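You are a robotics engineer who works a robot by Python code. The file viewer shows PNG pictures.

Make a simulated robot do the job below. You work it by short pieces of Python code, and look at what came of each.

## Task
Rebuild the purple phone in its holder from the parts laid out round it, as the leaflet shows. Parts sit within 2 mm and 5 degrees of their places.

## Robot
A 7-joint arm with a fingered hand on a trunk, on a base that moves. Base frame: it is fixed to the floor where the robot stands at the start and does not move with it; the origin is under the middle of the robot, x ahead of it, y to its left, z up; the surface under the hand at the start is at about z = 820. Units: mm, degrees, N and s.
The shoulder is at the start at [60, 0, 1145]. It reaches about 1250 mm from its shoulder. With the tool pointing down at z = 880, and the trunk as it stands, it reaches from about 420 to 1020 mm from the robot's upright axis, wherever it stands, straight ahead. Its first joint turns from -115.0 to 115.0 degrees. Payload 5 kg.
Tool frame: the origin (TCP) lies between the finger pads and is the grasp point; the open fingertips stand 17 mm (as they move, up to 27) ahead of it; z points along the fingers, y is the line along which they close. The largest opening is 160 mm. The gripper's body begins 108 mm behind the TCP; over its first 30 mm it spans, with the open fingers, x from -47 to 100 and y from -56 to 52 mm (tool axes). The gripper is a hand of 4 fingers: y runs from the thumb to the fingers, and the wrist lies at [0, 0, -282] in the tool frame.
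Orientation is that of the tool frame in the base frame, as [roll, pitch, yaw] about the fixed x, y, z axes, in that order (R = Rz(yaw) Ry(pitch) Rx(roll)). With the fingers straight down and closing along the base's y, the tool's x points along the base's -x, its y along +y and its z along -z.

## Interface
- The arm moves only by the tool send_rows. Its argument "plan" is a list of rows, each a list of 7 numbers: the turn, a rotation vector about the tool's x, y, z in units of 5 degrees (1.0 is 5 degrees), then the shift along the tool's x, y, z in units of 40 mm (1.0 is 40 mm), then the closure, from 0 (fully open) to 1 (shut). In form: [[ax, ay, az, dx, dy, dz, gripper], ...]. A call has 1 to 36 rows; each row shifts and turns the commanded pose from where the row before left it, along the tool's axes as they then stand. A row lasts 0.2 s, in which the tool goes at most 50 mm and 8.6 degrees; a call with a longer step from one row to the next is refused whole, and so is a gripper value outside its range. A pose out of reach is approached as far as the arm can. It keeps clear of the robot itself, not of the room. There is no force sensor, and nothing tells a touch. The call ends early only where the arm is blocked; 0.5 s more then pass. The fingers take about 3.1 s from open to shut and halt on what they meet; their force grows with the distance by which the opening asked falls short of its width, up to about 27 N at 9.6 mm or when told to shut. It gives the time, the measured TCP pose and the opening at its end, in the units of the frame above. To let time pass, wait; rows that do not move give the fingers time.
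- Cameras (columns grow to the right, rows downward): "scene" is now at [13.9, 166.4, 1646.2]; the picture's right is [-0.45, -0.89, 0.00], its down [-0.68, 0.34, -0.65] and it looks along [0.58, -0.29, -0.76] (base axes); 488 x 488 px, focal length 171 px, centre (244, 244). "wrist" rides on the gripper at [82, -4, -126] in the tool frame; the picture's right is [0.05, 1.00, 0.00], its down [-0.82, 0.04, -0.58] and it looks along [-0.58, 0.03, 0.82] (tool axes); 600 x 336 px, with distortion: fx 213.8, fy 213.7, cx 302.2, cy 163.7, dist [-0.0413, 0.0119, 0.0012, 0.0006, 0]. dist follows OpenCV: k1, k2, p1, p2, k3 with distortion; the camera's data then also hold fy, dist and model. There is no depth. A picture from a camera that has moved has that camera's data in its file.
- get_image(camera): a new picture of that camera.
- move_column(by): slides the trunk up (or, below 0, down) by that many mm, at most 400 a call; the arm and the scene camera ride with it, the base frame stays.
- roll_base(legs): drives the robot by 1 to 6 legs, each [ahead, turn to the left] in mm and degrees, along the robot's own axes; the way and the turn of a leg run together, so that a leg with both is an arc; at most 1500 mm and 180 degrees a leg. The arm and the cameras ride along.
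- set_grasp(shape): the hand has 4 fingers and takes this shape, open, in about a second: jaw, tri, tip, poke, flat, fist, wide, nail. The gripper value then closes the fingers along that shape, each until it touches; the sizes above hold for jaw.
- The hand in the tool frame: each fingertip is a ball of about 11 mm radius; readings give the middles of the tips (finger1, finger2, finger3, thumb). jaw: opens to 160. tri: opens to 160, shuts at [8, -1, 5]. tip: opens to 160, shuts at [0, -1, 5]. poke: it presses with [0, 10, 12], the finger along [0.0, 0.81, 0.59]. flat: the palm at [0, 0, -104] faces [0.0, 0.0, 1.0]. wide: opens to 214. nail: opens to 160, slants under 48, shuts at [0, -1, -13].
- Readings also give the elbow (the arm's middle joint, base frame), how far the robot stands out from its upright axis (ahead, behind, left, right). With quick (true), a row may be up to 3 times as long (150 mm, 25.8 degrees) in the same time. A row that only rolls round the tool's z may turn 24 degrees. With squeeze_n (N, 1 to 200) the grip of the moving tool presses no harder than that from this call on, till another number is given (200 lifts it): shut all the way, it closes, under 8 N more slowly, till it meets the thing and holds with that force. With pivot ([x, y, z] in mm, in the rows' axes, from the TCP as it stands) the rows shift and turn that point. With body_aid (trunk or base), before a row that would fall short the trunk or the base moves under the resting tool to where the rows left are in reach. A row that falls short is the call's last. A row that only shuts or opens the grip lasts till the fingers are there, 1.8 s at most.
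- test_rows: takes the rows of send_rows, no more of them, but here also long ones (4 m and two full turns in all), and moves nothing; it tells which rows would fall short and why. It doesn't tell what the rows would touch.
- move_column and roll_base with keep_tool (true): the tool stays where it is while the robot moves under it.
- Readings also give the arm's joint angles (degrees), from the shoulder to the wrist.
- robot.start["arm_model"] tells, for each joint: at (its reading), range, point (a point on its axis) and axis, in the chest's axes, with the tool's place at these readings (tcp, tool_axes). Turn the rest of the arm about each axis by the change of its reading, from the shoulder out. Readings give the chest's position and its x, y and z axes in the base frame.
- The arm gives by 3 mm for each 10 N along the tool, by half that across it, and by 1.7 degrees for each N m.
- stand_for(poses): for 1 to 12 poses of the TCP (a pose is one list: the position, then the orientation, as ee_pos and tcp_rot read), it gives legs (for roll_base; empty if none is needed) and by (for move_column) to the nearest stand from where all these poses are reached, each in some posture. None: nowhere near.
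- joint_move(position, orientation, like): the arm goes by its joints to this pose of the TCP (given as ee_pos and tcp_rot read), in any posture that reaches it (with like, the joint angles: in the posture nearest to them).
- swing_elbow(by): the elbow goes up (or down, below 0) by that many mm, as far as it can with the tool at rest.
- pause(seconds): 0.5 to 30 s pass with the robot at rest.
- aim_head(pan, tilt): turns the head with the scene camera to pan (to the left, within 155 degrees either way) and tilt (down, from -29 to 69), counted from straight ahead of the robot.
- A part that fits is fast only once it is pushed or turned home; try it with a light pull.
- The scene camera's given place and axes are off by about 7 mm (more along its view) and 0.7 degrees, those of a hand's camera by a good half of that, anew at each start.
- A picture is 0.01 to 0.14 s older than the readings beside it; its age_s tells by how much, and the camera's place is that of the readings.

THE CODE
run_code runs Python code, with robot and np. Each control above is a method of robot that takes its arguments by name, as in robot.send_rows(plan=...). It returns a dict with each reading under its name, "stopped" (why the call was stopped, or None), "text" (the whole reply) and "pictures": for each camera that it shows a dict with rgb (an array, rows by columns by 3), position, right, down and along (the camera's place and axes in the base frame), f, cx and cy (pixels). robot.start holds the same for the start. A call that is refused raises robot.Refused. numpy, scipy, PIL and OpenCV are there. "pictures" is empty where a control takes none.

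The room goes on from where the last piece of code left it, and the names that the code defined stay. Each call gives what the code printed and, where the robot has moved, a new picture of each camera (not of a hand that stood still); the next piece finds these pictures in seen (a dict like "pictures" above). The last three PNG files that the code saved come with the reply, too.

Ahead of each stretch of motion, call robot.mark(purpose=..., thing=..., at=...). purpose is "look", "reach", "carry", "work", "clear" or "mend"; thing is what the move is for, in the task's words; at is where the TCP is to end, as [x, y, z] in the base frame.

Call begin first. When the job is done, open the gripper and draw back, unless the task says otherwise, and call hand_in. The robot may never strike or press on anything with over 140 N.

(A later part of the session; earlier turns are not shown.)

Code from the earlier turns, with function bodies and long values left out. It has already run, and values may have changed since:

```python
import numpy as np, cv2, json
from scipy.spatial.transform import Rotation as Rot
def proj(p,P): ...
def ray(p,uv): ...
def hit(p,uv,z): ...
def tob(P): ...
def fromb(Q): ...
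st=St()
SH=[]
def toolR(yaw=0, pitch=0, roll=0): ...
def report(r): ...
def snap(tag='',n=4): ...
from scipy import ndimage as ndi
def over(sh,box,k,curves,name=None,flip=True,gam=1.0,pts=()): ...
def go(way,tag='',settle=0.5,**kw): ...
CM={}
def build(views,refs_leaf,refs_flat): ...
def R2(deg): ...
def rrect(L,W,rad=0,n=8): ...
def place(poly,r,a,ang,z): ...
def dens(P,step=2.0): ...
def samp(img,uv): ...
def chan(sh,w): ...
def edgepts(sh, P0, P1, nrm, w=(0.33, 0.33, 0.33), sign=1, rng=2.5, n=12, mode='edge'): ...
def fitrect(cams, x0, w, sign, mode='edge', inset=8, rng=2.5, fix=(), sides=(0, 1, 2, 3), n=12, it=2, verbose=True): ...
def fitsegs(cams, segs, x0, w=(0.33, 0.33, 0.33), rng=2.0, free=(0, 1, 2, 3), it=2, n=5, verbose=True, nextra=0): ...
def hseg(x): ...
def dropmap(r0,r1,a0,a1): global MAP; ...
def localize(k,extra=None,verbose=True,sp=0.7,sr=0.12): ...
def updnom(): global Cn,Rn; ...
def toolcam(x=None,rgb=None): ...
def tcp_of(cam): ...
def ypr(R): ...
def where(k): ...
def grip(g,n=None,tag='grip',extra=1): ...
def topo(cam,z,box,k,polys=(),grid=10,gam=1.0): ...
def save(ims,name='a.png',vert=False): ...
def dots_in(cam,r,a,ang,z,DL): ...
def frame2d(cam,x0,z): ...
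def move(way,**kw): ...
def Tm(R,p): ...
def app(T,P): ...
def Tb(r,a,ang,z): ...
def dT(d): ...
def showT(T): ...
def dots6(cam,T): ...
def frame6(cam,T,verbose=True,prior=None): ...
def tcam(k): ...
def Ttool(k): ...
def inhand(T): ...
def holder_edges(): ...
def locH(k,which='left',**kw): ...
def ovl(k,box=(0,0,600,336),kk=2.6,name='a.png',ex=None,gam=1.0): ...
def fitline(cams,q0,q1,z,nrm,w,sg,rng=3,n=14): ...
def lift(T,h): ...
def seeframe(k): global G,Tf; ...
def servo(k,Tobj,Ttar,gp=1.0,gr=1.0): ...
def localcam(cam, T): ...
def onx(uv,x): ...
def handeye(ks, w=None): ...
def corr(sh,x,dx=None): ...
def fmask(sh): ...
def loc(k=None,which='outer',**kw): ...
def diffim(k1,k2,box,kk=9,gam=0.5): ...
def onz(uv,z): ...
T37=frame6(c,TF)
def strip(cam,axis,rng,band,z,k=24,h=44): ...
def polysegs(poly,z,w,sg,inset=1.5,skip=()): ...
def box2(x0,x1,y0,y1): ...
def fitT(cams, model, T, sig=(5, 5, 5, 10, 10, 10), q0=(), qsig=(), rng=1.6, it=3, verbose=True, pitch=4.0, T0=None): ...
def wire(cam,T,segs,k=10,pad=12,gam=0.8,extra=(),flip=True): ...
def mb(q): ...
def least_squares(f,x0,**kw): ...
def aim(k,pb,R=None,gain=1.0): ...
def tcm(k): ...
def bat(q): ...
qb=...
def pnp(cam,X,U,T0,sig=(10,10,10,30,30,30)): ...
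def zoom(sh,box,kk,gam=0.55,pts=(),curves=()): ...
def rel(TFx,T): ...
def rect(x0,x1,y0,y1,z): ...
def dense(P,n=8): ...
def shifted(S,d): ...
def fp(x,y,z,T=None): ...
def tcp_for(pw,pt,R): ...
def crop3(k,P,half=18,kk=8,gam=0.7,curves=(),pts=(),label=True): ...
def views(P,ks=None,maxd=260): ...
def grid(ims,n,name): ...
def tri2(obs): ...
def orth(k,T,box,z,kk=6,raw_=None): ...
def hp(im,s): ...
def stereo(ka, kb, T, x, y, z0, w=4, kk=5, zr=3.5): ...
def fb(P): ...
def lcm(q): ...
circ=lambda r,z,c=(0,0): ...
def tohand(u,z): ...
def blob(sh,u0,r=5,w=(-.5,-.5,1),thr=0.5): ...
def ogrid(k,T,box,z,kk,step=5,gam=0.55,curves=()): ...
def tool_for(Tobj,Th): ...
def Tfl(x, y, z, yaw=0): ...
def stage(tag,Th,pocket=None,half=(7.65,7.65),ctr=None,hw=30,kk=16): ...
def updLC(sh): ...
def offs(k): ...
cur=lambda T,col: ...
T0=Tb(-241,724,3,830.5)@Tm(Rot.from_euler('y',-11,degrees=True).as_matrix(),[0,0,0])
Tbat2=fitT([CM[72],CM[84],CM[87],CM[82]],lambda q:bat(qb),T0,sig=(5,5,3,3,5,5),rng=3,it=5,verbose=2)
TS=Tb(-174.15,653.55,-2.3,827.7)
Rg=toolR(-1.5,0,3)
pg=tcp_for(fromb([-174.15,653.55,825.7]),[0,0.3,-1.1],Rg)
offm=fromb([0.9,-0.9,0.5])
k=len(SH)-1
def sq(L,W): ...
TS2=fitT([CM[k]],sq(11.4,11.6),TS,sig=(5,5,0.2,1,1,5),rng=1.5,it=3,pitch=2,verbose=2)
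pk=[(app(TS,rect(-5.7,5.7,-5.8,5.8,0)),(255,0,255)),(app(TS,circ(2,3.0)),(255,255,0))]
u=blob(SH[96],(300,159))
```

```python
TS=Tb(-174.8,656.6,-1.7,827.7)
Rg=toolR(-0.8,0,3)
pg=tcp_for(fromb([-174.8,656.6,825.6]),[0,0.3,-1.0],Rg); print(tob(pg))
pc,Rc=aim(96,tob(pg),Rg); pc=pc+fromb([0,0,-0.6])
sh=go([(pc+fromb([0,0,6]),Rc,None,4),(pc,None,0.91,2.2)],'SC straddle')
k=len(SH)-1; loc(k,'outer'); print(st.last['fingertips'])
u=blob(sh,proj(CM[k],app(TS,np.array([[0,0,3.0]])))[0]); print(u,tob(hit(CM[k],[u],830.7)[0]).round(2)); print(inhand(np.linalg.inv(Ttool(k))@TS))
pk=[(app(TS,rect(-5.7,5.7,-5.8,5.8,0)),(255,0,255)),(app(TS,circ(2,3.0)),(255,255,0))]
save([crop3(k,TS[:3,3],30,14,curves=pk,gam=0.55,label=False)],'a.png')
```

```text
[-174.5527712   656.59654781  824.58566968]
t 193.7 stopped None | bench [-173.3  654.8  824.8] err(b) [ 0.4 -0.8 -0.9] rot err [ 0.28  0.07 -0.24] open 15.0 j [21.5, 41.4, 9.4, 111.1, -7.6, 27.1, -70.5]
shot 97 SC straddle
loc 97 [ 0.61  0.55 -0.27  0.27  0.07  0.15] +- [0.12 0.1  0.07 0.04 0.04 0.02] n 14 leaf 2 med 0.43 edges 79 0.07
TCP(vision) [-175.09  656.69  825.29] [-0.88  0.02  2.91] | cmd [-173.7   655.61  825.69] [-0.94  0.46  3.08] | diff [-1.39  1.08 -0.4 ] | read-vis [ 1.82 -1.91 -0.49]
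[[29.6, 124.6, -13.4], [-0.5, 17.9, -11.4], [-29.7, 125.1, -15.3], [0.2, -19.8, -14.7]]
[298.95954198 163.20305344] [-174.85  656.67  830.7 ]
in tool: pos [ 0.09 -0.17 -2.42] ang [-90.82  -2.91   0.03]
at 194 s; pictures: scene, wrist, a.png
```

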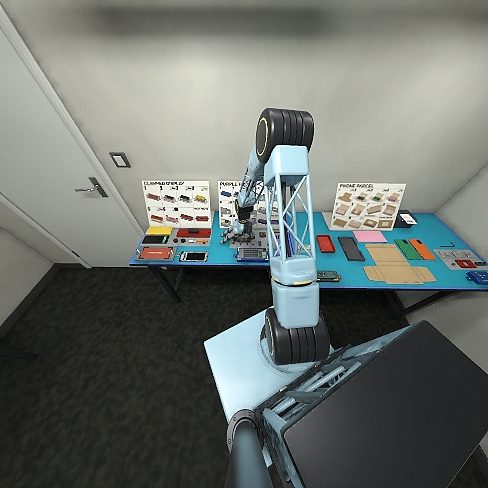

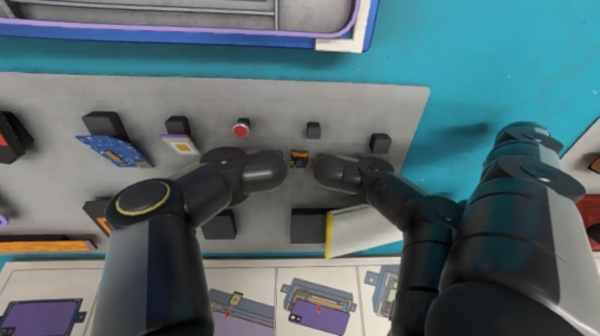

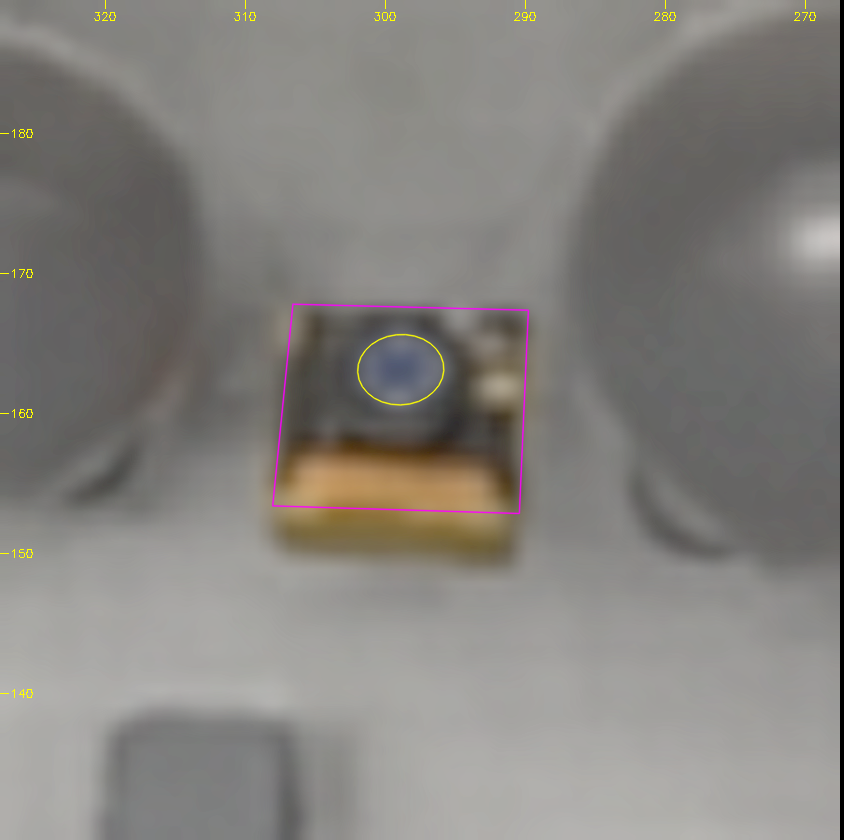

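```python
p=st.p+fromb([0,0,-1.1])
move([(p,None,None,2),(p,None,None,2)])
sh=grip(1.0,2.5,'grip SC',1)
r=robot.pause(seconds=0.6); st.last=r; report(r); print(r['fingertips'])
sh=snap('g'); k=len(SH)-1; loc(k,'outer')
u=blob(sh,(299,164)); print(u,tob(hit(CM[k],[u],830.7)[0]).round(2)); print(inhand(np.linalg.inv(Ttool(k))@TS))
save([over(sh,(272,136,328,186),16,[],gam=0.55)],'a.png')
```

```text
t 195.4 stopped None | bench [-172.4  655.9  822.9] err(b) [ 1.3  0.3 -1.7] rot err [ 0.28  0.07 -0.24] open 4.5 j [21.4, 41.6, 9.3, 111.0, -7.7, 27.1, -70.4]
tips [[30.0, 119.3, -9.9], [-0.2, 12.0, -11.8], [-30.0, 118.0, -9.5], [0.3, -15.9, -13.7]]
shot 98 grip SC
t 196.0 stopped None | bench [-172.3  655.9  822.9] err(b) [ 1.4  0.3 -1.7] rot err [ 0.28  0.07 -0.24] open 4.5 j [21.5, 41.6, 9.3, 111.0, -7.7, 27.1, -70.4]
[[29.8, 116.5, -8.9], [-0.2, 12.0, -11.8], [-29.3, 113.1, -6.1], [0.3, -15.9, -13.7]]
loc 99 [-0.41  0.96  0.59  0.28  0.04  0.12] +- [0.11 0.1  0.07 0.04 0.04 0.02] n 15 leaf 2 med 0.53 edges 82 0.06
TCP(vision) [-175.16  656.78  824.02] [-0.88  0.04  2.9 ] | cmd [-173.7   655.61  824.59] [-0.94  0.46  3.08] | diff [-1.47  1.17 -0.57] | read-vis [ 2.88 -0.84 -1.12]
[298.04692388 164.33785193] [-174.29  656.76  830.7 ]
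in tool: pos [ 0.18 -0.18 -3.69] ang [-90.83  -2.9   -0.  ]
at 196 s; pictures: scene, wrist, a.png
```

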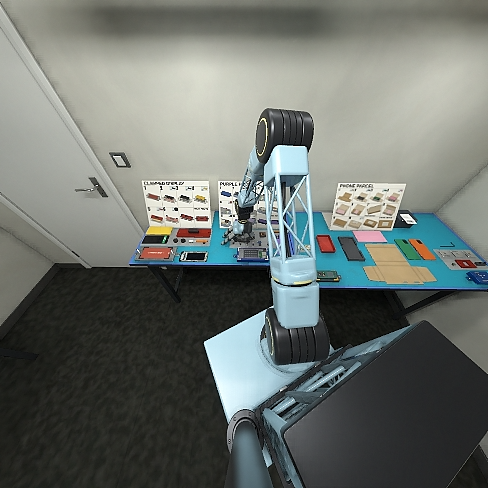

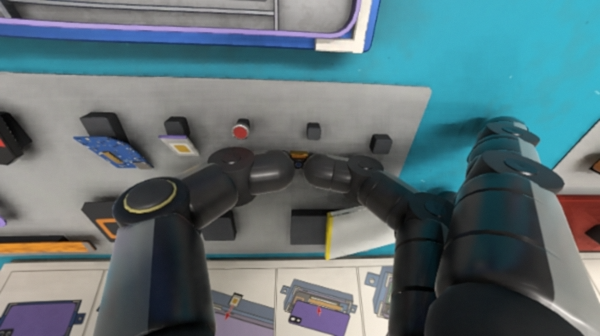

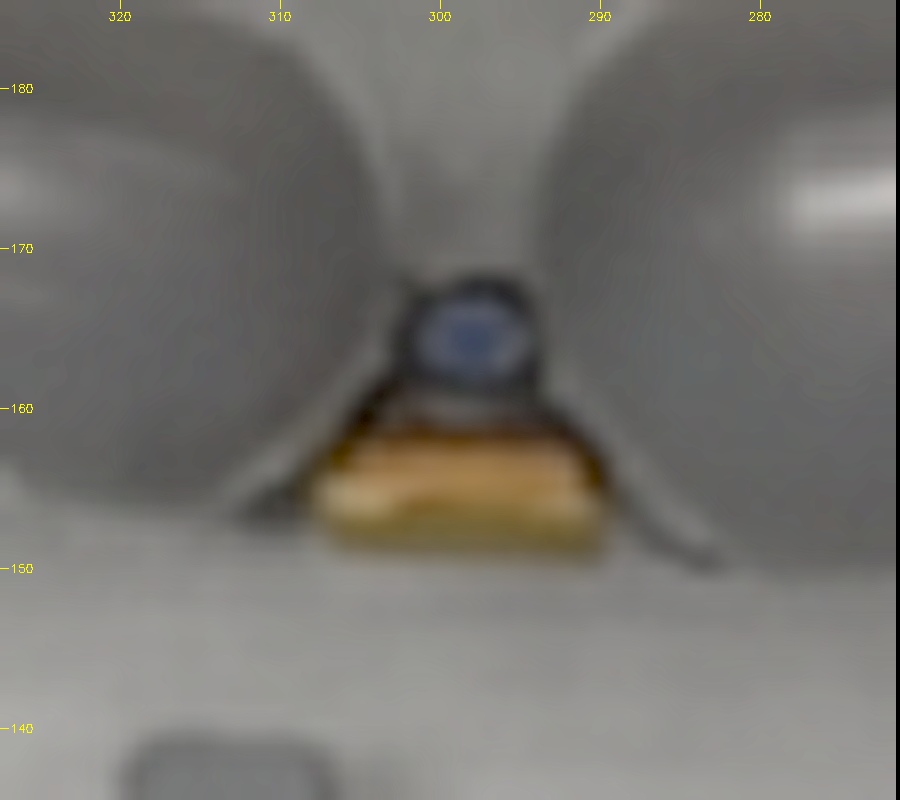

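```python
ThS=np.linalg.inv(Ttool(99))@Tb(0,0,-1.2,827.7); ThS[:3,3]=[0.1,-0.7,-3.69]; print(inhand(ThS))
def updS(sh):
    u=blob(sh,(298.5,164.3),r=4); p=tohand(u,-6.69); ThS[:3,3]=[p[0],p[1],-3.69]; print('lens',u.round(2),ThS[:3,3].round(2)); return u
robot.mark(purpose='carry',thing='small camera',at=[float(x) for x in fp(54.6,23.8,2)])
sh=go([(st.p+fromb([0,0,6]),None,None,3),(st.p+fromb([1,0,22]),None,None,8)],'lift SC',settle=0)
u=updS(sh); print(st.last['opening'])
ok=np.linalg.norm(u-[298,164.3])<2.6 and st.last['opening']>1.5
if ok:
    Tt=tool_for(Tfl(54.6,23.8,5.9+6),ThS); Rt=Tt[:3,:3]; print(tob(Tt[:3,3]))
    offc=fromb([1.5,-0.3,0.3])
    sh=go([(fromb([-162,646,872]),Rt,None,14),(fromb([-82,582,877]),None,None,30),(Tt[:3,3]+offc+fromb([-3,1,5]),None,None,14),(Tt[:3,3]+offc,None,None,4)],'SC hover2')
    updS(sh); k=stage('',ThS,(48.1,61,17.3,30.4,-5.35),half=(5.7,5.8))
else: save([over(sh,(272,136,328,186),16,[],gam=0.55)],'a.png')
```

```text
in tool: pos [ 0.1  -0.7  -3.69] ang [-90.32  -2.9   -0.03]
t 197.4 stopped None | bench [-170.9  654.2  845. ] err(b) [ 1.8 -1.4 -1.6] rot err [ 0.28  0.17 -0.24] open 4.5 j [22.1, 39.3, 9.9, 111.5, -7.4, 28.9, -70.8]
shot 100 lift SC
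lens [297.93 164.4 ] [-0.07 -0.61 -3.69]
4.5
[-55.87671567 567.52602655 864.35082145]
t 200.6 stopped None | bench [-54.  565.5 865. ] err(b) [ 0.4 -1.7  0.3] rot err [ 0.1   0.15 -0.07] open 4.6 j [35.1, 31.1, 11.8, 126.2, -8.0, 23.5, -80.9]
shot 101 SC hover2
lens [297.94 164.37] [-0.04 -0.6  -3.69]
loc 101 [-0.27  1.92 -0.2   0.15 -0.02  0.07] +- [0.15 0.19 0.09 0.04 0.04 0.02] n 18 leaf 7 med 0.1 edges 169 0.07
TCP(vision) [-56.03 567.48 866.03] [-0.34 -0.22  2.85] | cmd [-54.38 567.23 864.65] [-0.38  0.04  2.9 ] | diff [-1.66  0.25  1.38] | read-vis [ 2.03 -1.96 -1.03]
[[29.8, 116.5, -8.9], [-0.2, 12.0, -11.8], [-29.3, 113.1, -6.1], [0.3, -15.9, -13.7]] 4.6
in frame: [54.43 23.75 13.58] ang [ 0.04 -0.17 -0.37]
tcp [53.66 23.68  9.92]
at 201 s; pictures: scene, wrist, a.png
```

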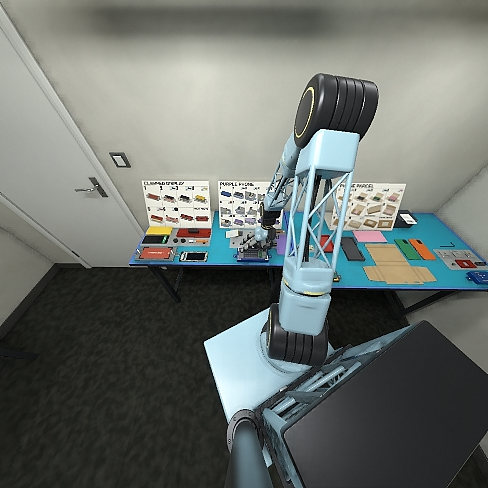

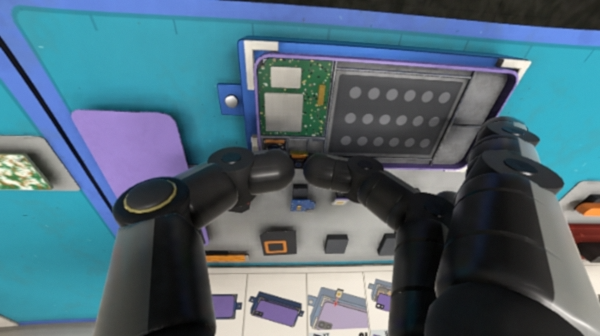

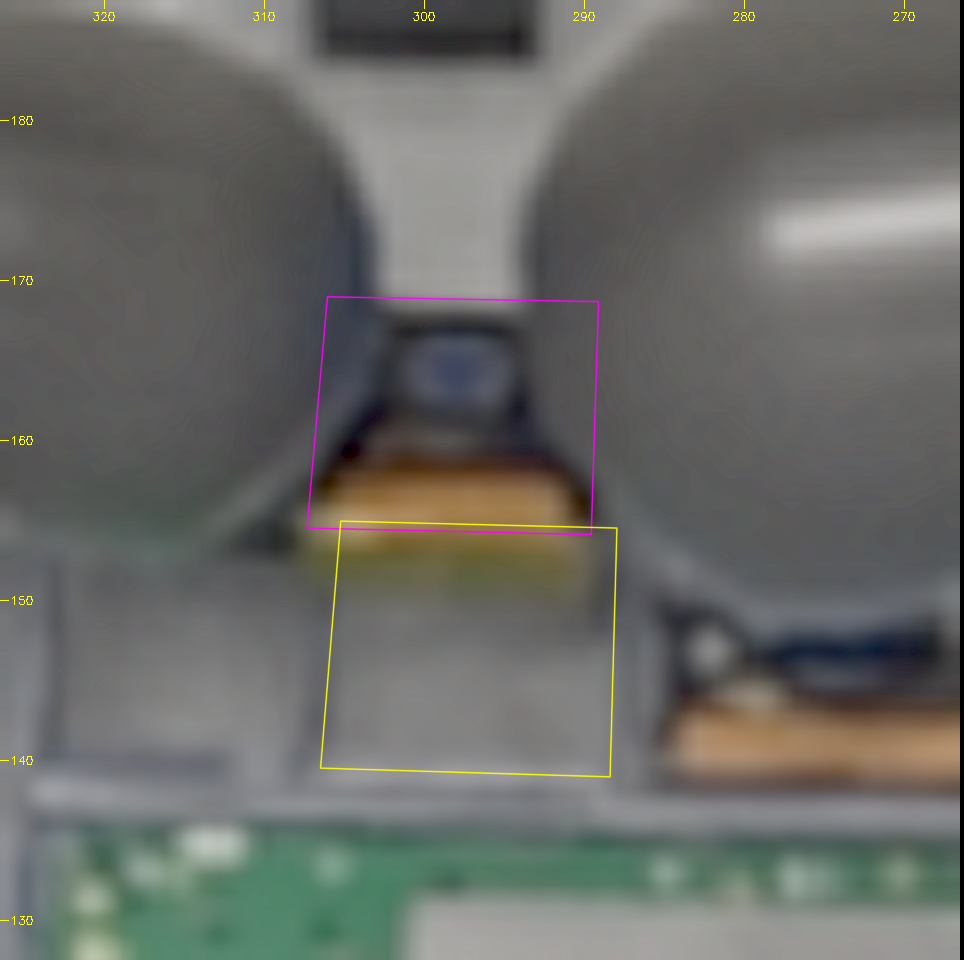

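```python
sh=go([(st.p+fromb([0.1,0.1,-7.6]),None,None,3)],'SC low')
updS(sh); k=stage('',ThS,(48.1,61,17.3,30.4,-5.35),half=(5.7,5.8))
```

```text
t 202.0 stopped None | bench [-53.7 566.5 856.1] err(b) [ 0.5 -0.8 -1. ] rot err [ 0.1   0.15 -0.07] open 4.5 j [34.8, 32.1, 11.4, 126.1, -8.4, 22.6, -80.7]
shot 102 SC low
lens [297.98 164.4 ] [-0.06 -0.57 -3.69]
loc 102 [ 1.48  0.02 -0.24  0.13 -0.24  0.02] +- [0.14 0.19 0.09 0.04 0.04 0.02] n 18 leaf 7 med 0.12 edges 157 0.05
TCP(vision) [-55.85 567.57 856.83] [-0.33 -0.15  2.72] | cmd [-54.28 567.33 857.05] [-0.38  0.04  2.9 ] | diff [-1.57  0.25 -0.22] | read-vis [ 2.11 -1.03 -0.73]
[[29.8, 116.5, -8.9], [-0.2, 12.0, -11.8], [-29.3, 113.1, -6.1], [0.3, -15.9, -13.7]] 4.5
in frame: [54.59 23.85  4.39] ang [ 0.05 -0.3  -0.3 ]
tcp [53.86 23.76  0.73]
at 202 s; pictures: scene, wrist, a.png
```

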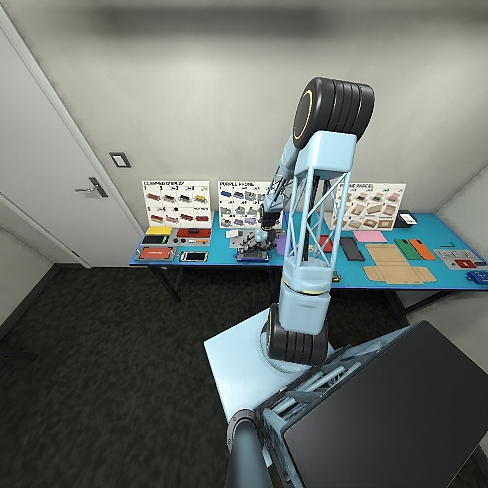

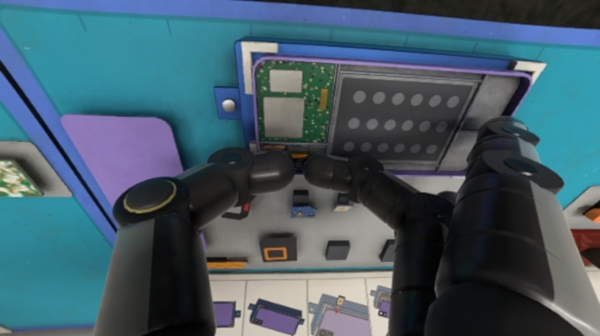

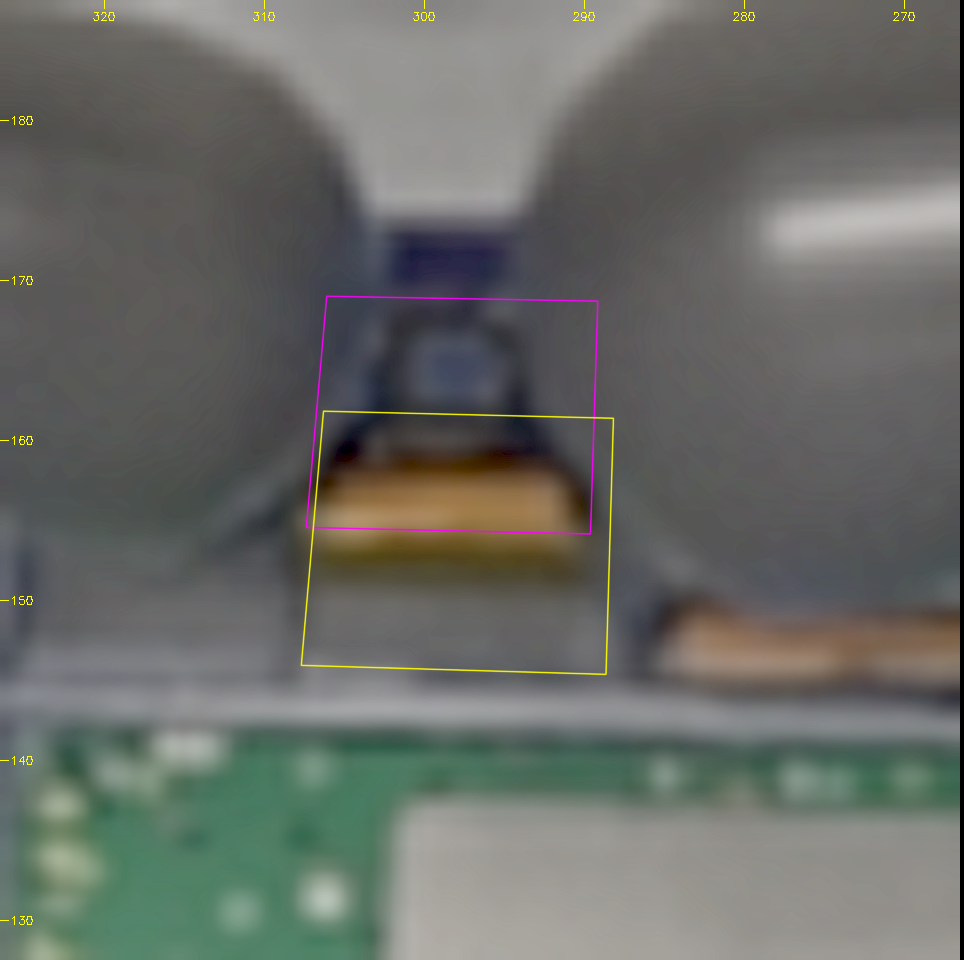

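```python
sh=grip(0.90,None,'rel SC',1)
r=robot.pause(seconds=0.5); st.last=r; sh=snap('rel'); k=len(SH)-1; loc(k,'outer'); print(r['fingertips'],r['opening'])
Tn=Tfl(54.6,23.8,-1.55)
pk=[(app(Tn,rect(-5.7,5.7,-5.8,5.8,0)),(255,0,255)),(app(Tn,circ(2,3.0)),(255,255,0))]
save([crop3(k,fp(57,22,-2),25,11,curves=pk,gam=0.55,label=False),crop3(k,fp(57,22,-2),25,11,gam=0.55,label=False)],'a.png')
```

```text
t 203.3 stopped None | bench [-53.8 566.6 856.2] err(b) [ 0.5 -0.7 -0.9] rot err [ 0.1   0.15 -0.07] open 14.1 j [34.8, 32.1, 11.4, 126.1, -8.4, 22.6, -80.7]
tips [[29.9, 116.5, -6.9], [-0.1, 17.4, -12.4], [-29.3, 113.1, -6.1], [-0.3, -21.4, -13.9]]
shot 103 rel SC
loc 104 [ 1.43  0.13 -0.28  0.16 -0.2   0.05] +- [0.14 0.18 0.09 0.04 0.04 0.02] n 20 leaf 7 med 0.19 edges 164 0.05
TCP(vision) [-55.94 567.69 857.01] [-0.33 -0.18  2.76] | cmd [-54.28 567.33 857.05] [-0.38  0.04  2.9 ] | diff [-1.66  0.36 -0.04] | read-vis [ 2.15 -1.05 -0.81]
[[30.2, 118.9, -9.2], [0.2, 17.6, -11.6], [-30.3, 115.6, -7.7], [0.1, -22.5, -13.7]] 16.0
at 204 s; pictures: scene, wrist, a.png
```

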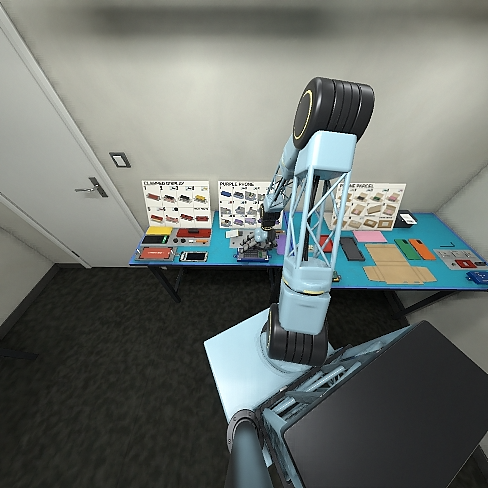

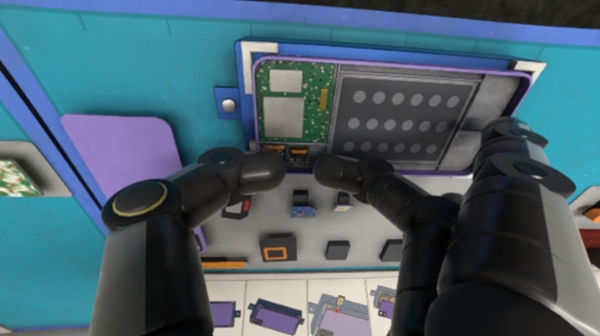

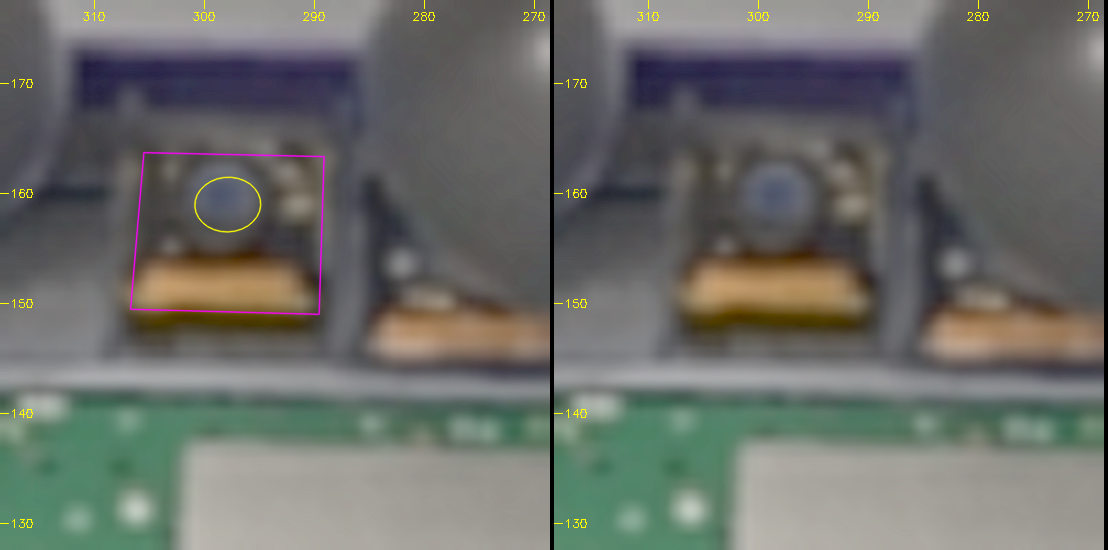

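```python
def spot(k,P,r=2,w=(.33,.33,.33)):
    u0=proj(CM[k],P[None])[0]; im=ndi.gaussian_filter(SH[k]['rgb'].astype(float)@np.array(w),0.6)
    x0,y0=int(round(u0[0])),int(round(u0[1])); Pp=im[y0-r:y0+r+1,x0-r:x0+r+1]; j=np.unravel_index(Pp.argmax(),Pp.shape); y,x=y0-r+j[0],x0-r+j[1]
    L=np.log(im[y-1:y+2,x-1:x+2]+1); dx=(L[1,0]-L[1,2])/(2*(L[1,0]-2*L[1,1]+L[1,2])); dy=(L[0,1]-L[2,1])/(2*(L[0,1]-2*L[1,1]+L[2,1]))
    return np.array([x+dx,y+dy])
Ti=np.linalg.inv(T37)
def inF(k,u,z):
    c=CM[k]; v=Ti[:3,:3]@ray(c,np.array([u],float))[0]; C_=app(Ti,c['position']); return (C_+v*(z-C_[2])/v[2])[:2]
pLC=inF(93,(305.3,155.2),-1.55); print(pLC)
for kk in (93,95,101,104):
    u=spot(kk,fp(pLC[0],pLC[1]-0.5,-1.55)); print(kk,'LC dot',u.round(2),inF(kk,u,-1.55).round(2))
for nm,u0 in (('A',(306.3,131.2)),('B',(311.6,130.4))):
    p=inF(104,u0,-2.2); print(nm,p)
    for kk in (79,80,81,88,89,91,93,94,95,101,102,104):
        u=spot(kk,fp(p[0],p[1],-2.2)); print('  ',kk,inF(kk,u,-2.2).round(2),app(Ti,CM[kk]['position']).round())
```

```text
[65.05767692 22.70285366]
93 LC dot [305.19 154.86] [65.15 22.43]
95 LC dot [247.17 133.22] [65.2  21.62]
101 LC dot [282.   146.83] [65.37 21.68]
104 LC dot [281.76 153.45] [65.38 21.71]
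A [50.02558039  4.95774359]
   79 [54.95  8.64] [ 38. -88. 119.]
   80 [48.73  5.11] [ 37. -84. 118.]
   81 [54.94  8.48] [-19. -68. 140.]
   88 [49.93  5.03] [ 75. -56. 128.]
   89 [50.01  4.64] [ 75. -56. 120.]
   91 [50.68  4.84] [ 75. -55. 120.]
   93 [50.47  4.71] [ 75. -55. 120.]
   94 [50.09  5.05] [ 58. -55. 119.]
   95 [49.93  5.08] [ 36. -50. 138.]
   101 [50.1   5.15] [ 62. -55. 129.]
   102 [50.21  4.84] [ 62. -55. 120.]
   104 [50.16  4.94] [ 62. -55. 120.]
B [46.70599177  4.2695026 ]
   79 [49.47  5.17] [ 38. -88. 119.]
   80 [70.29  3.17] [ 37. -84. 118.]
   81 [49.36  4.87] [-19. -68. 140.]
   88 [46.5   4.23] [ 75. -56. 128.]
   89 [46.79  3.9 ] [ 75. -56. 120.]
   91 [47.35  4.21] [ 75. -55. 120.]
   93 [47.29  4.05] [ 75. -55. 120.]
   94 [46.87  4.34] [ 58. -55. 119.]
   95 [46.52  4.33] [ 36. -50. 138.]
   101 [46.86  4.5 ] [ 62. -55. 129.]
   102 [46.83  4.1 ] [ 62. -55. 120.]
   104 [46.84  4.13] [ 62. -55. 120.]
at 204 s; pictures: none, as the robot has not moved
```

```python
grid([ogrid(kk,T37,(30,85,-15,20),-2.2,10,gam=0.7) for kk in (79,80,81,88,95,104)],2,'a.png')
def shiftxy(ka,kb,x,y,z,w=5,kk=6,R=2.5):
    A=hp(orth(ka,T37,(x-w,x+w,y-w,y+w),z,kk),kk*1.5).astype(np.float32); Bm=hp(orth(kb,T37,(x-w-R,x+w+R,y-w-R,y+w+R),z,kk),kk*1.5).astype(np.float32)
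    m=cv2.matchTemplate(Bm,A,cv2.TM_CCOEFF_NORMED); j=np.unravel_index(m.argmax(),m.shape); jy,jx=j
    if 0<jx<m.shape[1]-1 and 0<jy<m.shape[0]-1:
        jx=jx+(m[j[0],j[1]-1]-m[j[0],j[1]+1])/(2*(m[j[0],j[1]-1]-2*m[j]+m[j[0],j[1]+1])); jy=jy+(m[j[0]-1,j[1]]-m[j[0]+1,j[1]])/(2*(m[j[0]-1,j[1]]-2*m[j]+m[j[0]+1,j[1]]))
    return round(float(jx/kk-R),2),round(float(R-jy/kk),2),round(float(m.max()),2)
for kb in (79,80,81,88,95,104):
    print(kb,[shiftxy(101,kb,x,y,z,w=4) for x,y,z in ((43,-2,-2.2),(45,-28,-2.2),(74.5,-25,-2.2))],'floor',shiftxy(101,kb,22,-18,-6.85,w=7),shiftxy(101,kb,22,0,-6.85,w=7))
```

```text
79 [(-1.2, 0.04, 0.93), (-1.16, 0.01, 0.93), (-1.03, 0.11, 0.93)] floor (-0.65, 0.17, 0.96) (-0.62, 0.21, 0.96)
80 [(-1.33, -0.02, 0.93), (-1.44, 0.19, 0.94), (-1.4, 0.07, 0.88)] floor (-0.56, 0.1, 0.97) (-0.55, 0.07, 0.97)
81 [(-0.91, -0.24, 0.93), (-0.9, -0.25, 0.9), (-0.39, -0.17, 0.89)] floor (-0.36, -0.08, 0.97) (-0.36, -0.08, 0.97)
88 [(-0.31, -0.08, 0.94), (-0.33, -0.12, 0.93), (-0.35, -0.09, 0.97)] floor (-0.49, -0.04, 0.97) (-0.49, 0.03, 0.97)
95 [(-0.21, -0.08, 0.93), (-0.26, 0.0, 0.95), (-0.12, 0.02, 0.96)] floor (-0.1, -0.06, 0.97) (-0.14, -0.05, 0.97)
104 [(0.04, -0.19, 0.97), (-0.01, -0.15, 0.93), (-0.05, -0.1, 0.98)] floor (-0.03, -0.05, 0.97) (-0.05, -0.12, 0.97)
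at 204 s; pictures: a.png
```

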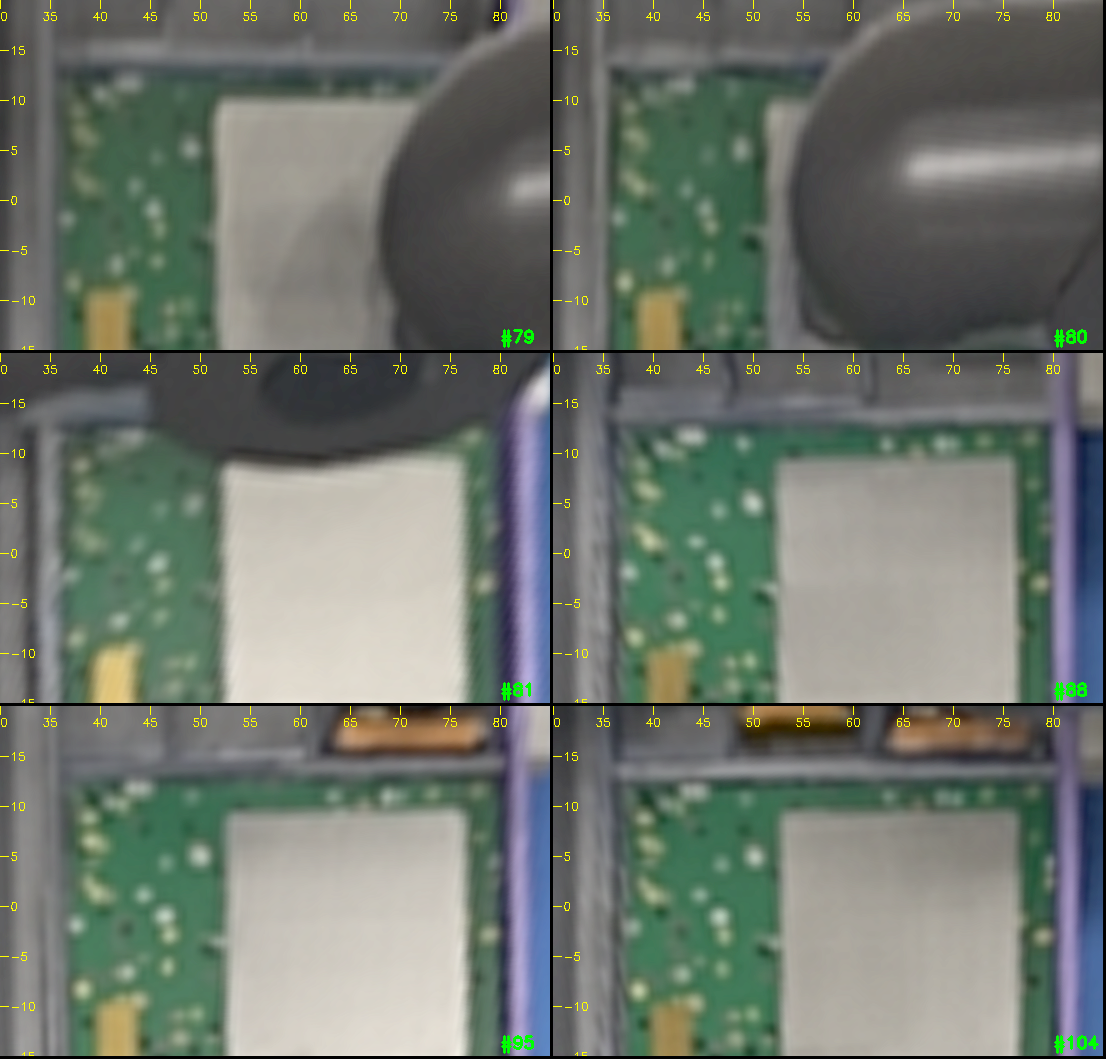

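```python
def pressF(x,y,ztop,thing,over_=5.0,roll=3,yaw=-0.66,up=4,pt=None,clear=2.4,pitch=0):
    k=len(SH)-1; Rp=toolR(yaw,pitch,roll); th_=np.array(st.last['fingertips'][3],float)
    pt=[0,th_[1]+1.5,-1.0] if pt is None else pt; off=offs(k)
    pa=tcp_for(fp(x,y,ztop+clear),pt,Rp)+off; pb=tcp_for(fp(x,y,ztop-over_),pt,Rp)+off
    robot.mark(purpose='work',thing=thing,at=[float(v) for v in pb])
    sh=go([(st.p+fromb([0,0,up]),None,None,4),(pa,Rp,None,7),(pb,None,None,2.2)],'press '+thing,settle=0.5)
    k=len(SH)-1; loc(k,'outer'); print('tips in frame',app(np.linalg.inv(T37)@Ttool(k),np.array(st.last['fingertips'],float)).round(1).tolist()); return k
k=pressF(54.8,23.9,1.45,'small camera',roll=3.5,up=5)
save([crop3(k,fp(55,20,-2),40,10,gam=0.55,label=False)],'a.png')
RW=(1,-.5,-.5)
Pm=fromb([-138,631,833.5]); obs={}
for kk in (37,81,84,87,95,96,97,99,100):
    u0=proj(CM[kk],Pm[None])[0] if kk in CM else None
    if u0 is None or (SH[kk].get('mask') is not None and SH[kk]['mask'][int(u0[1]),int(u0[0])]): continue
    u=blob(SH[kk],u0,r=11,w=RW); u=blob(SH[kk],u,r=11,w=RW); obs[kk]=u
XM,res=tri2(obs); print(tob(XM).round(2),res)
cur=[(XM+circ(4,0),(0,255,0)),(XM+circ(5,0),(255,0,255)),(XM+circ(5,-3),(0,255,255))]
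grid([crop3(kk,XM,16,12,curves=cur) for kk in (37,81,84,87,96,99)],3,'b.png')
```

```text
t 206.3 stopped None | bench [-72.3 567.6 854.8] err(b) [ 1.9 -0.   1.9] rot err [ 0.4  -0.01  0.24] open 15.7 j [32.8, 32.3, 11.4, 125.9, -7.9, 22.3, -78.6]
shot 105 press small camera
loc 105 [ 0.76 -0.79  0.68  0.06 -0.13  0.06] +- [0.14 0.15 0.07 0.03 0.04 0.02] n 22 leaf 7 med 0.12 edges 157 0.06
TCP(vision) [-74.57 568.53 855.68] [-0.92 -0.11  3.03] | cmd [-74.27 567.59 852.88] [-0.66 -0.    3.5 ] | diff [-0.3   0.94  2.8 ] | read-vis [ 2.23 -0.98 -0.88]
tips in frame [[-86.5, -5.2, 17.9], [18.1, 24.4, 12.0], [-86.7, 54.3, 18.8], [56.3, 24.2, 13.7]]
[-140.88  632.17  834.3 ] {37: [0.0, -0.0], 81: [0.0, 0.1], 84: [0.1, -0.1], 87: [0.0, 0.0], 96: [0.2, 0.1], 97: [-0.0, -0.1], 99: [-0.2, -0.1]}
at 206 s; pictures: scene, wrist, a.png, b.png
```

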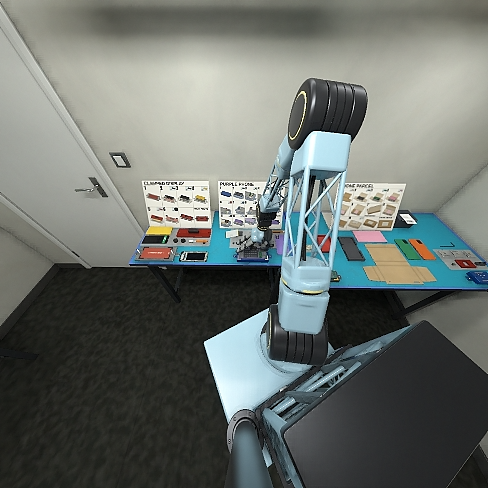

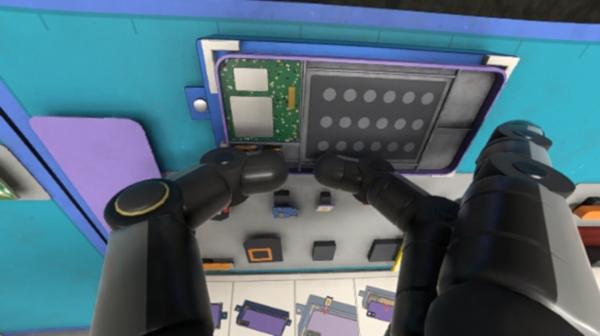

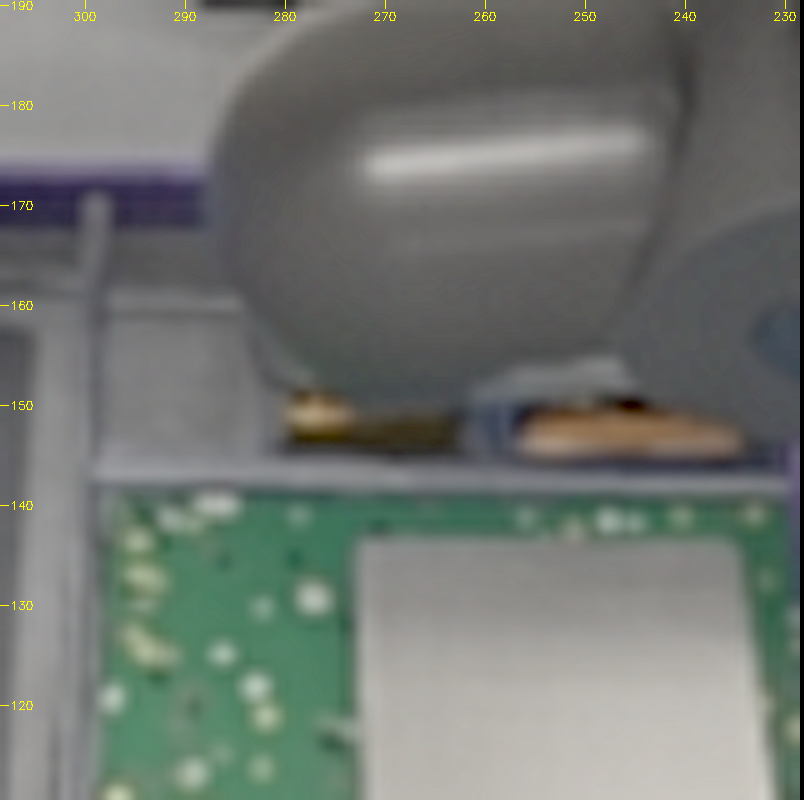

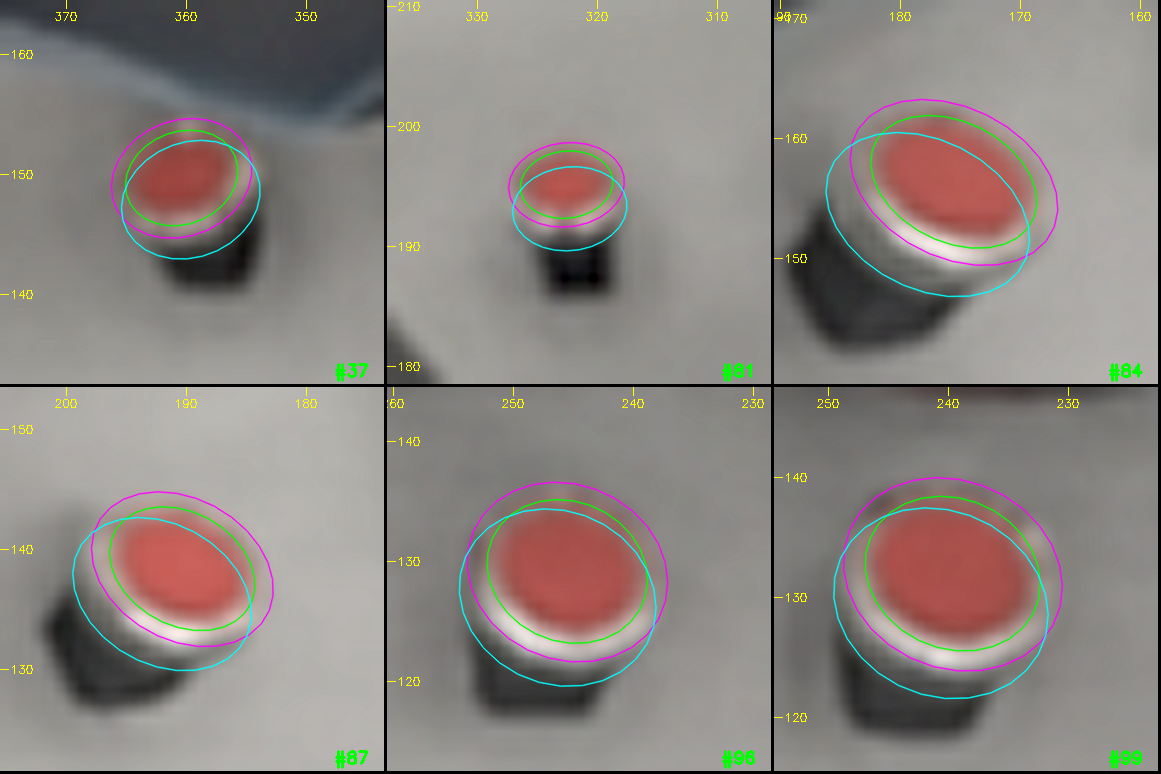

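```python
robot.mark(purpose='clear',thing='small camera',at=[float(x) for x in st.p+fromb([-15,10,22])])
sh=go([(st.p+fromb([0,0,7]),None,None,4),(st.p+fromb([-15,12,22]),None,None,14)],'after SC',settle=0)
k=len(SH)-1; loc(k,'outer'); kA=k
Tn=Tfl(54.6,23.8,-1.55)
pk=[(app(Tn,rect(-5.7,5.7,-5.8,5.8,0)),(255,0,255)),(app(Tn,circ(2,3.0)),(255,255,0))]
save([crop3(k,fp(60,22,-2),25,11,curves=pk,gam=0.55,label=False),crop3(k,fp(60,22,-2),25,11,gam=0.55,label=False)],'b.png')
Rg=toolR(-1,0,2)
pg=tcp_for(fromb([-140.9,632.2,832.2]),[0,-0.4,-1.0],Rg); print(tob(pg))
offm=fromb([1.2,-0.9,0.5])
robot.mark(purpose='reach',thing='red coin motor',at=[float(x) for x in pg])
sh=go([(fromb([-128,622,872]),Rg,None,22),(pg+offm+fromb([1,-1,22]),None,None,14),(pg+offm+fromb([0,0,9]),None,0.91,7)],'MO hover')
k=len(SH)-1; loc(k,'outer'); print(st.last['fingertips'])
u=blob(sh,proj(CM[k],XM[None])[0],r=9,w=RW); print(u,tob(hit(CM[k],[u],834.3)[0]).round(2))
save([crop3(k,XM,30,14,curves=cur,gam=0.55,label=False)],'a.png')
```

```text
t 207.6 stopped None | bench [-88.5 578.8 874.9] err(b) [ 0.8 -0.8  0. ] rot err [ 0.2   0.1  -0.05] open 15.6 j [32.2, 30.9, 12.5, 124.2, -7.1, 25.4, -77.8]
shot 106 after SC
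loc 106 [ 0.33 -1.3   0.55  0.08 -0.07  0.11] +- [0.16 0.13 0.07 0.03 0.04 0.02] n 17 leaf 5 med 0.08 edges 135 0.05
TCP(vision) [-90.81 579.65 875.92] [-0.82 -0.11  3.3 ] | cmd [-89.27 579.59 874.88] [-0.66 -0.    3.5 ] | diff [-1.53  0.06  1.04] | read-vis [ 2.33 -0.81 -1.02]
[-141.33458963  632.20758579  831.21456897]
t 210.0 stopped None | bench [-140.2  629.5  839.5] err(b) [-0.1 -1.8 -1.2] rot err [-0.2   0.21 -0.29] open 14.0 j [23.5, 37.9, 8.7, 115.6, -7.1, 26.7, -73.0]
shot 107 MO hover
loc 107 [0.02 0.73 0.14 0.15 0.06 0.14] +- [0.17 0.1  0.08 0.03 0.05 0.02] n 13 leaf 3 med 0.4 edges 96 0.14
TCP(vision) [-141.91  630.54  840.84] [-0.93 -0.41  2.33] | cmd [-140.13  631.31  840.71] [-1. -0.  2.] | diff [-1.78 -0.77  0.13] | read-vis [ 1.71 -1.06 -1.34]
[[30.1, 120.0, -11.1], [-0.5, 17.3, -12.8], [-29.3, 122.8, -13.1], [0.5, -20.2, -13.4]]
[297.01771536 155.36246051] [-140.76  632.19  834.3 ]
at 210 s; pictures: scene, wrist, b.png, a.png
```

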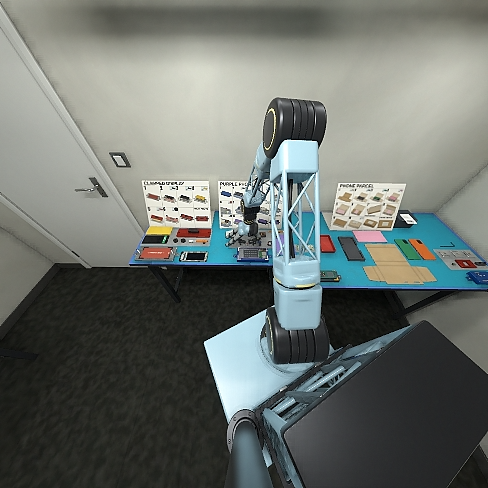

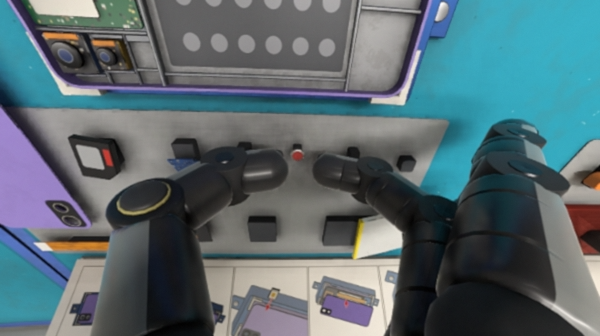

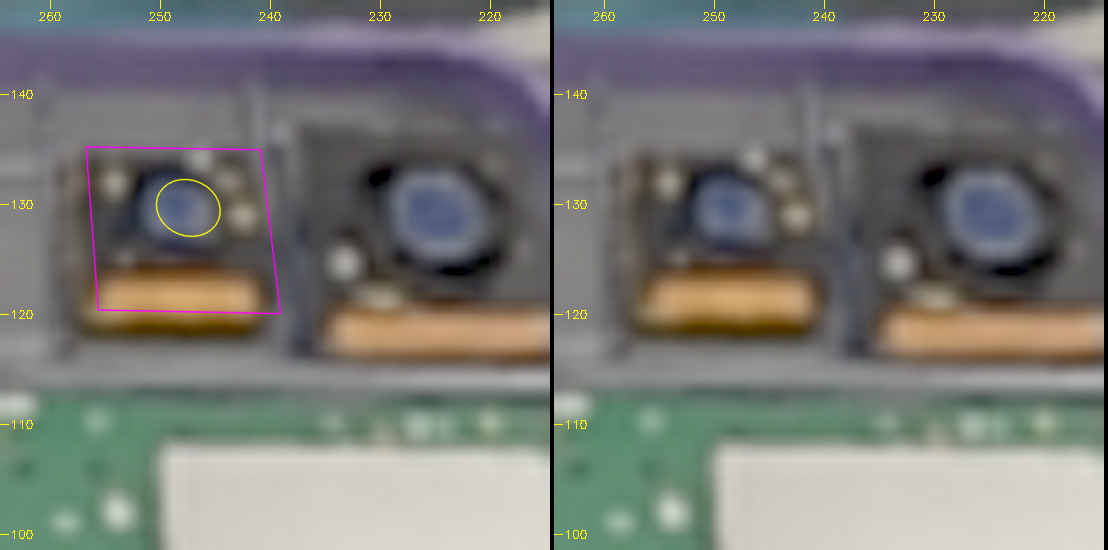

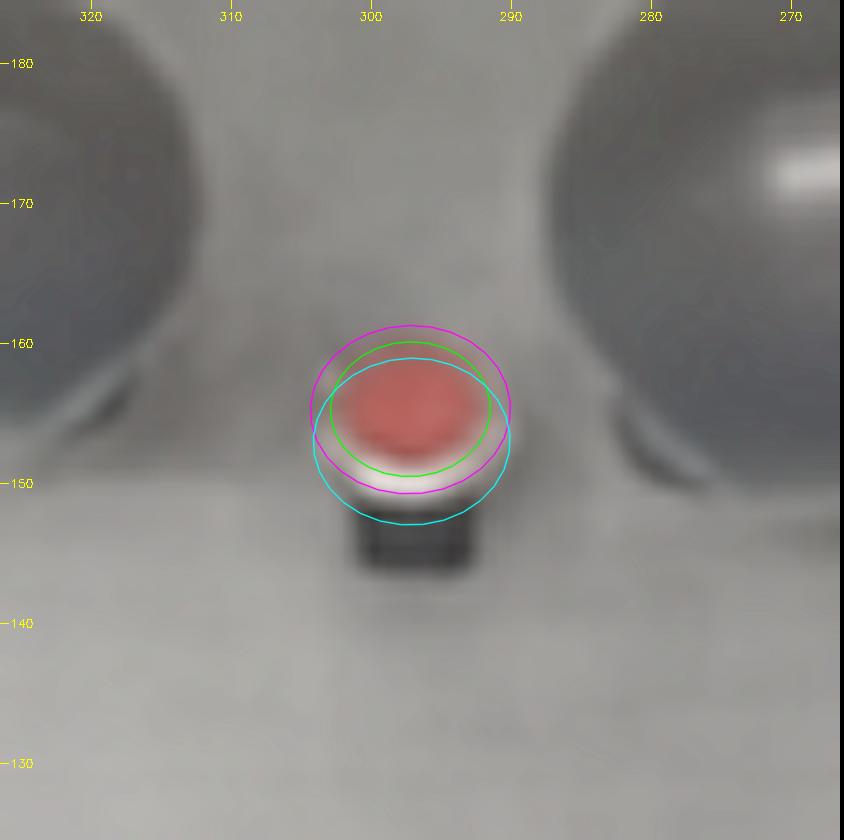

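```python
pg=tcp_for(fromb([-140.8,632.2,831.9]),[0,-0.4,-0.9],Rg)
pc,Rc=aim(107,tob(pg),Rg)
sh=go([(pc+fromb([0,0,5]),Rc,None,4),(pc,None,None,2.2)],'MO straddle')
k=len(SH)-1; loc(k,'outer'); print(st.last['fingertips'])
u=blob(sh,proj(CM[k],XM[None])[0],r=9,w=RW); print(u,tob(hit(CM[k],[u],834.3)[0]).round(2)); print('in tool',app(np.linalg.inv(Ttool(k)),XM).round(2))
save([crop3(k,XM,30,14,curves=cur,gam=0.55,label=False)],'a.png')
```

```text
t 212.0 stopped None | bench [-138.8  633.   830. ] err(b) [ 0.6 -0.  -0.9] rot err [ 0.06  0.11 -0.26] open 13.9 j [22.6, 39.0, 7.8, 115.4, -7.7, 25.5, -72.3]
shot 108 MO straddle
loc 108 [-0.83  0.97  1.03  0.26 -0.02  0.16] +- [0.15 0.1  0.08 0.03 0.04 0.02] n 12 leaf 1 med 0.36 edges 95 0.12
TCP(vision) [-141.16  633.82  830.35] [-0.92 -0.    1.83] | cmd [-139.46  632.98  830.88] [-1.07  0.41  1.67] | diff [-1.71  0.84 -0.54] | read-vis [ 2.35 -0.85 -0.35]
[[29.5, 125.4, -15.3], [-0.5, 17.3, -12.8], [-29.3, 122.8, -13.1], [0.5, -20.2, -13.4]]
[298.53035895 159.78582284] [-140.73  632.11  834.3 ]
in tool [ 1.64 -0.18 -3.96]
at 212 s; pictures: scene, wrist, a.png
```

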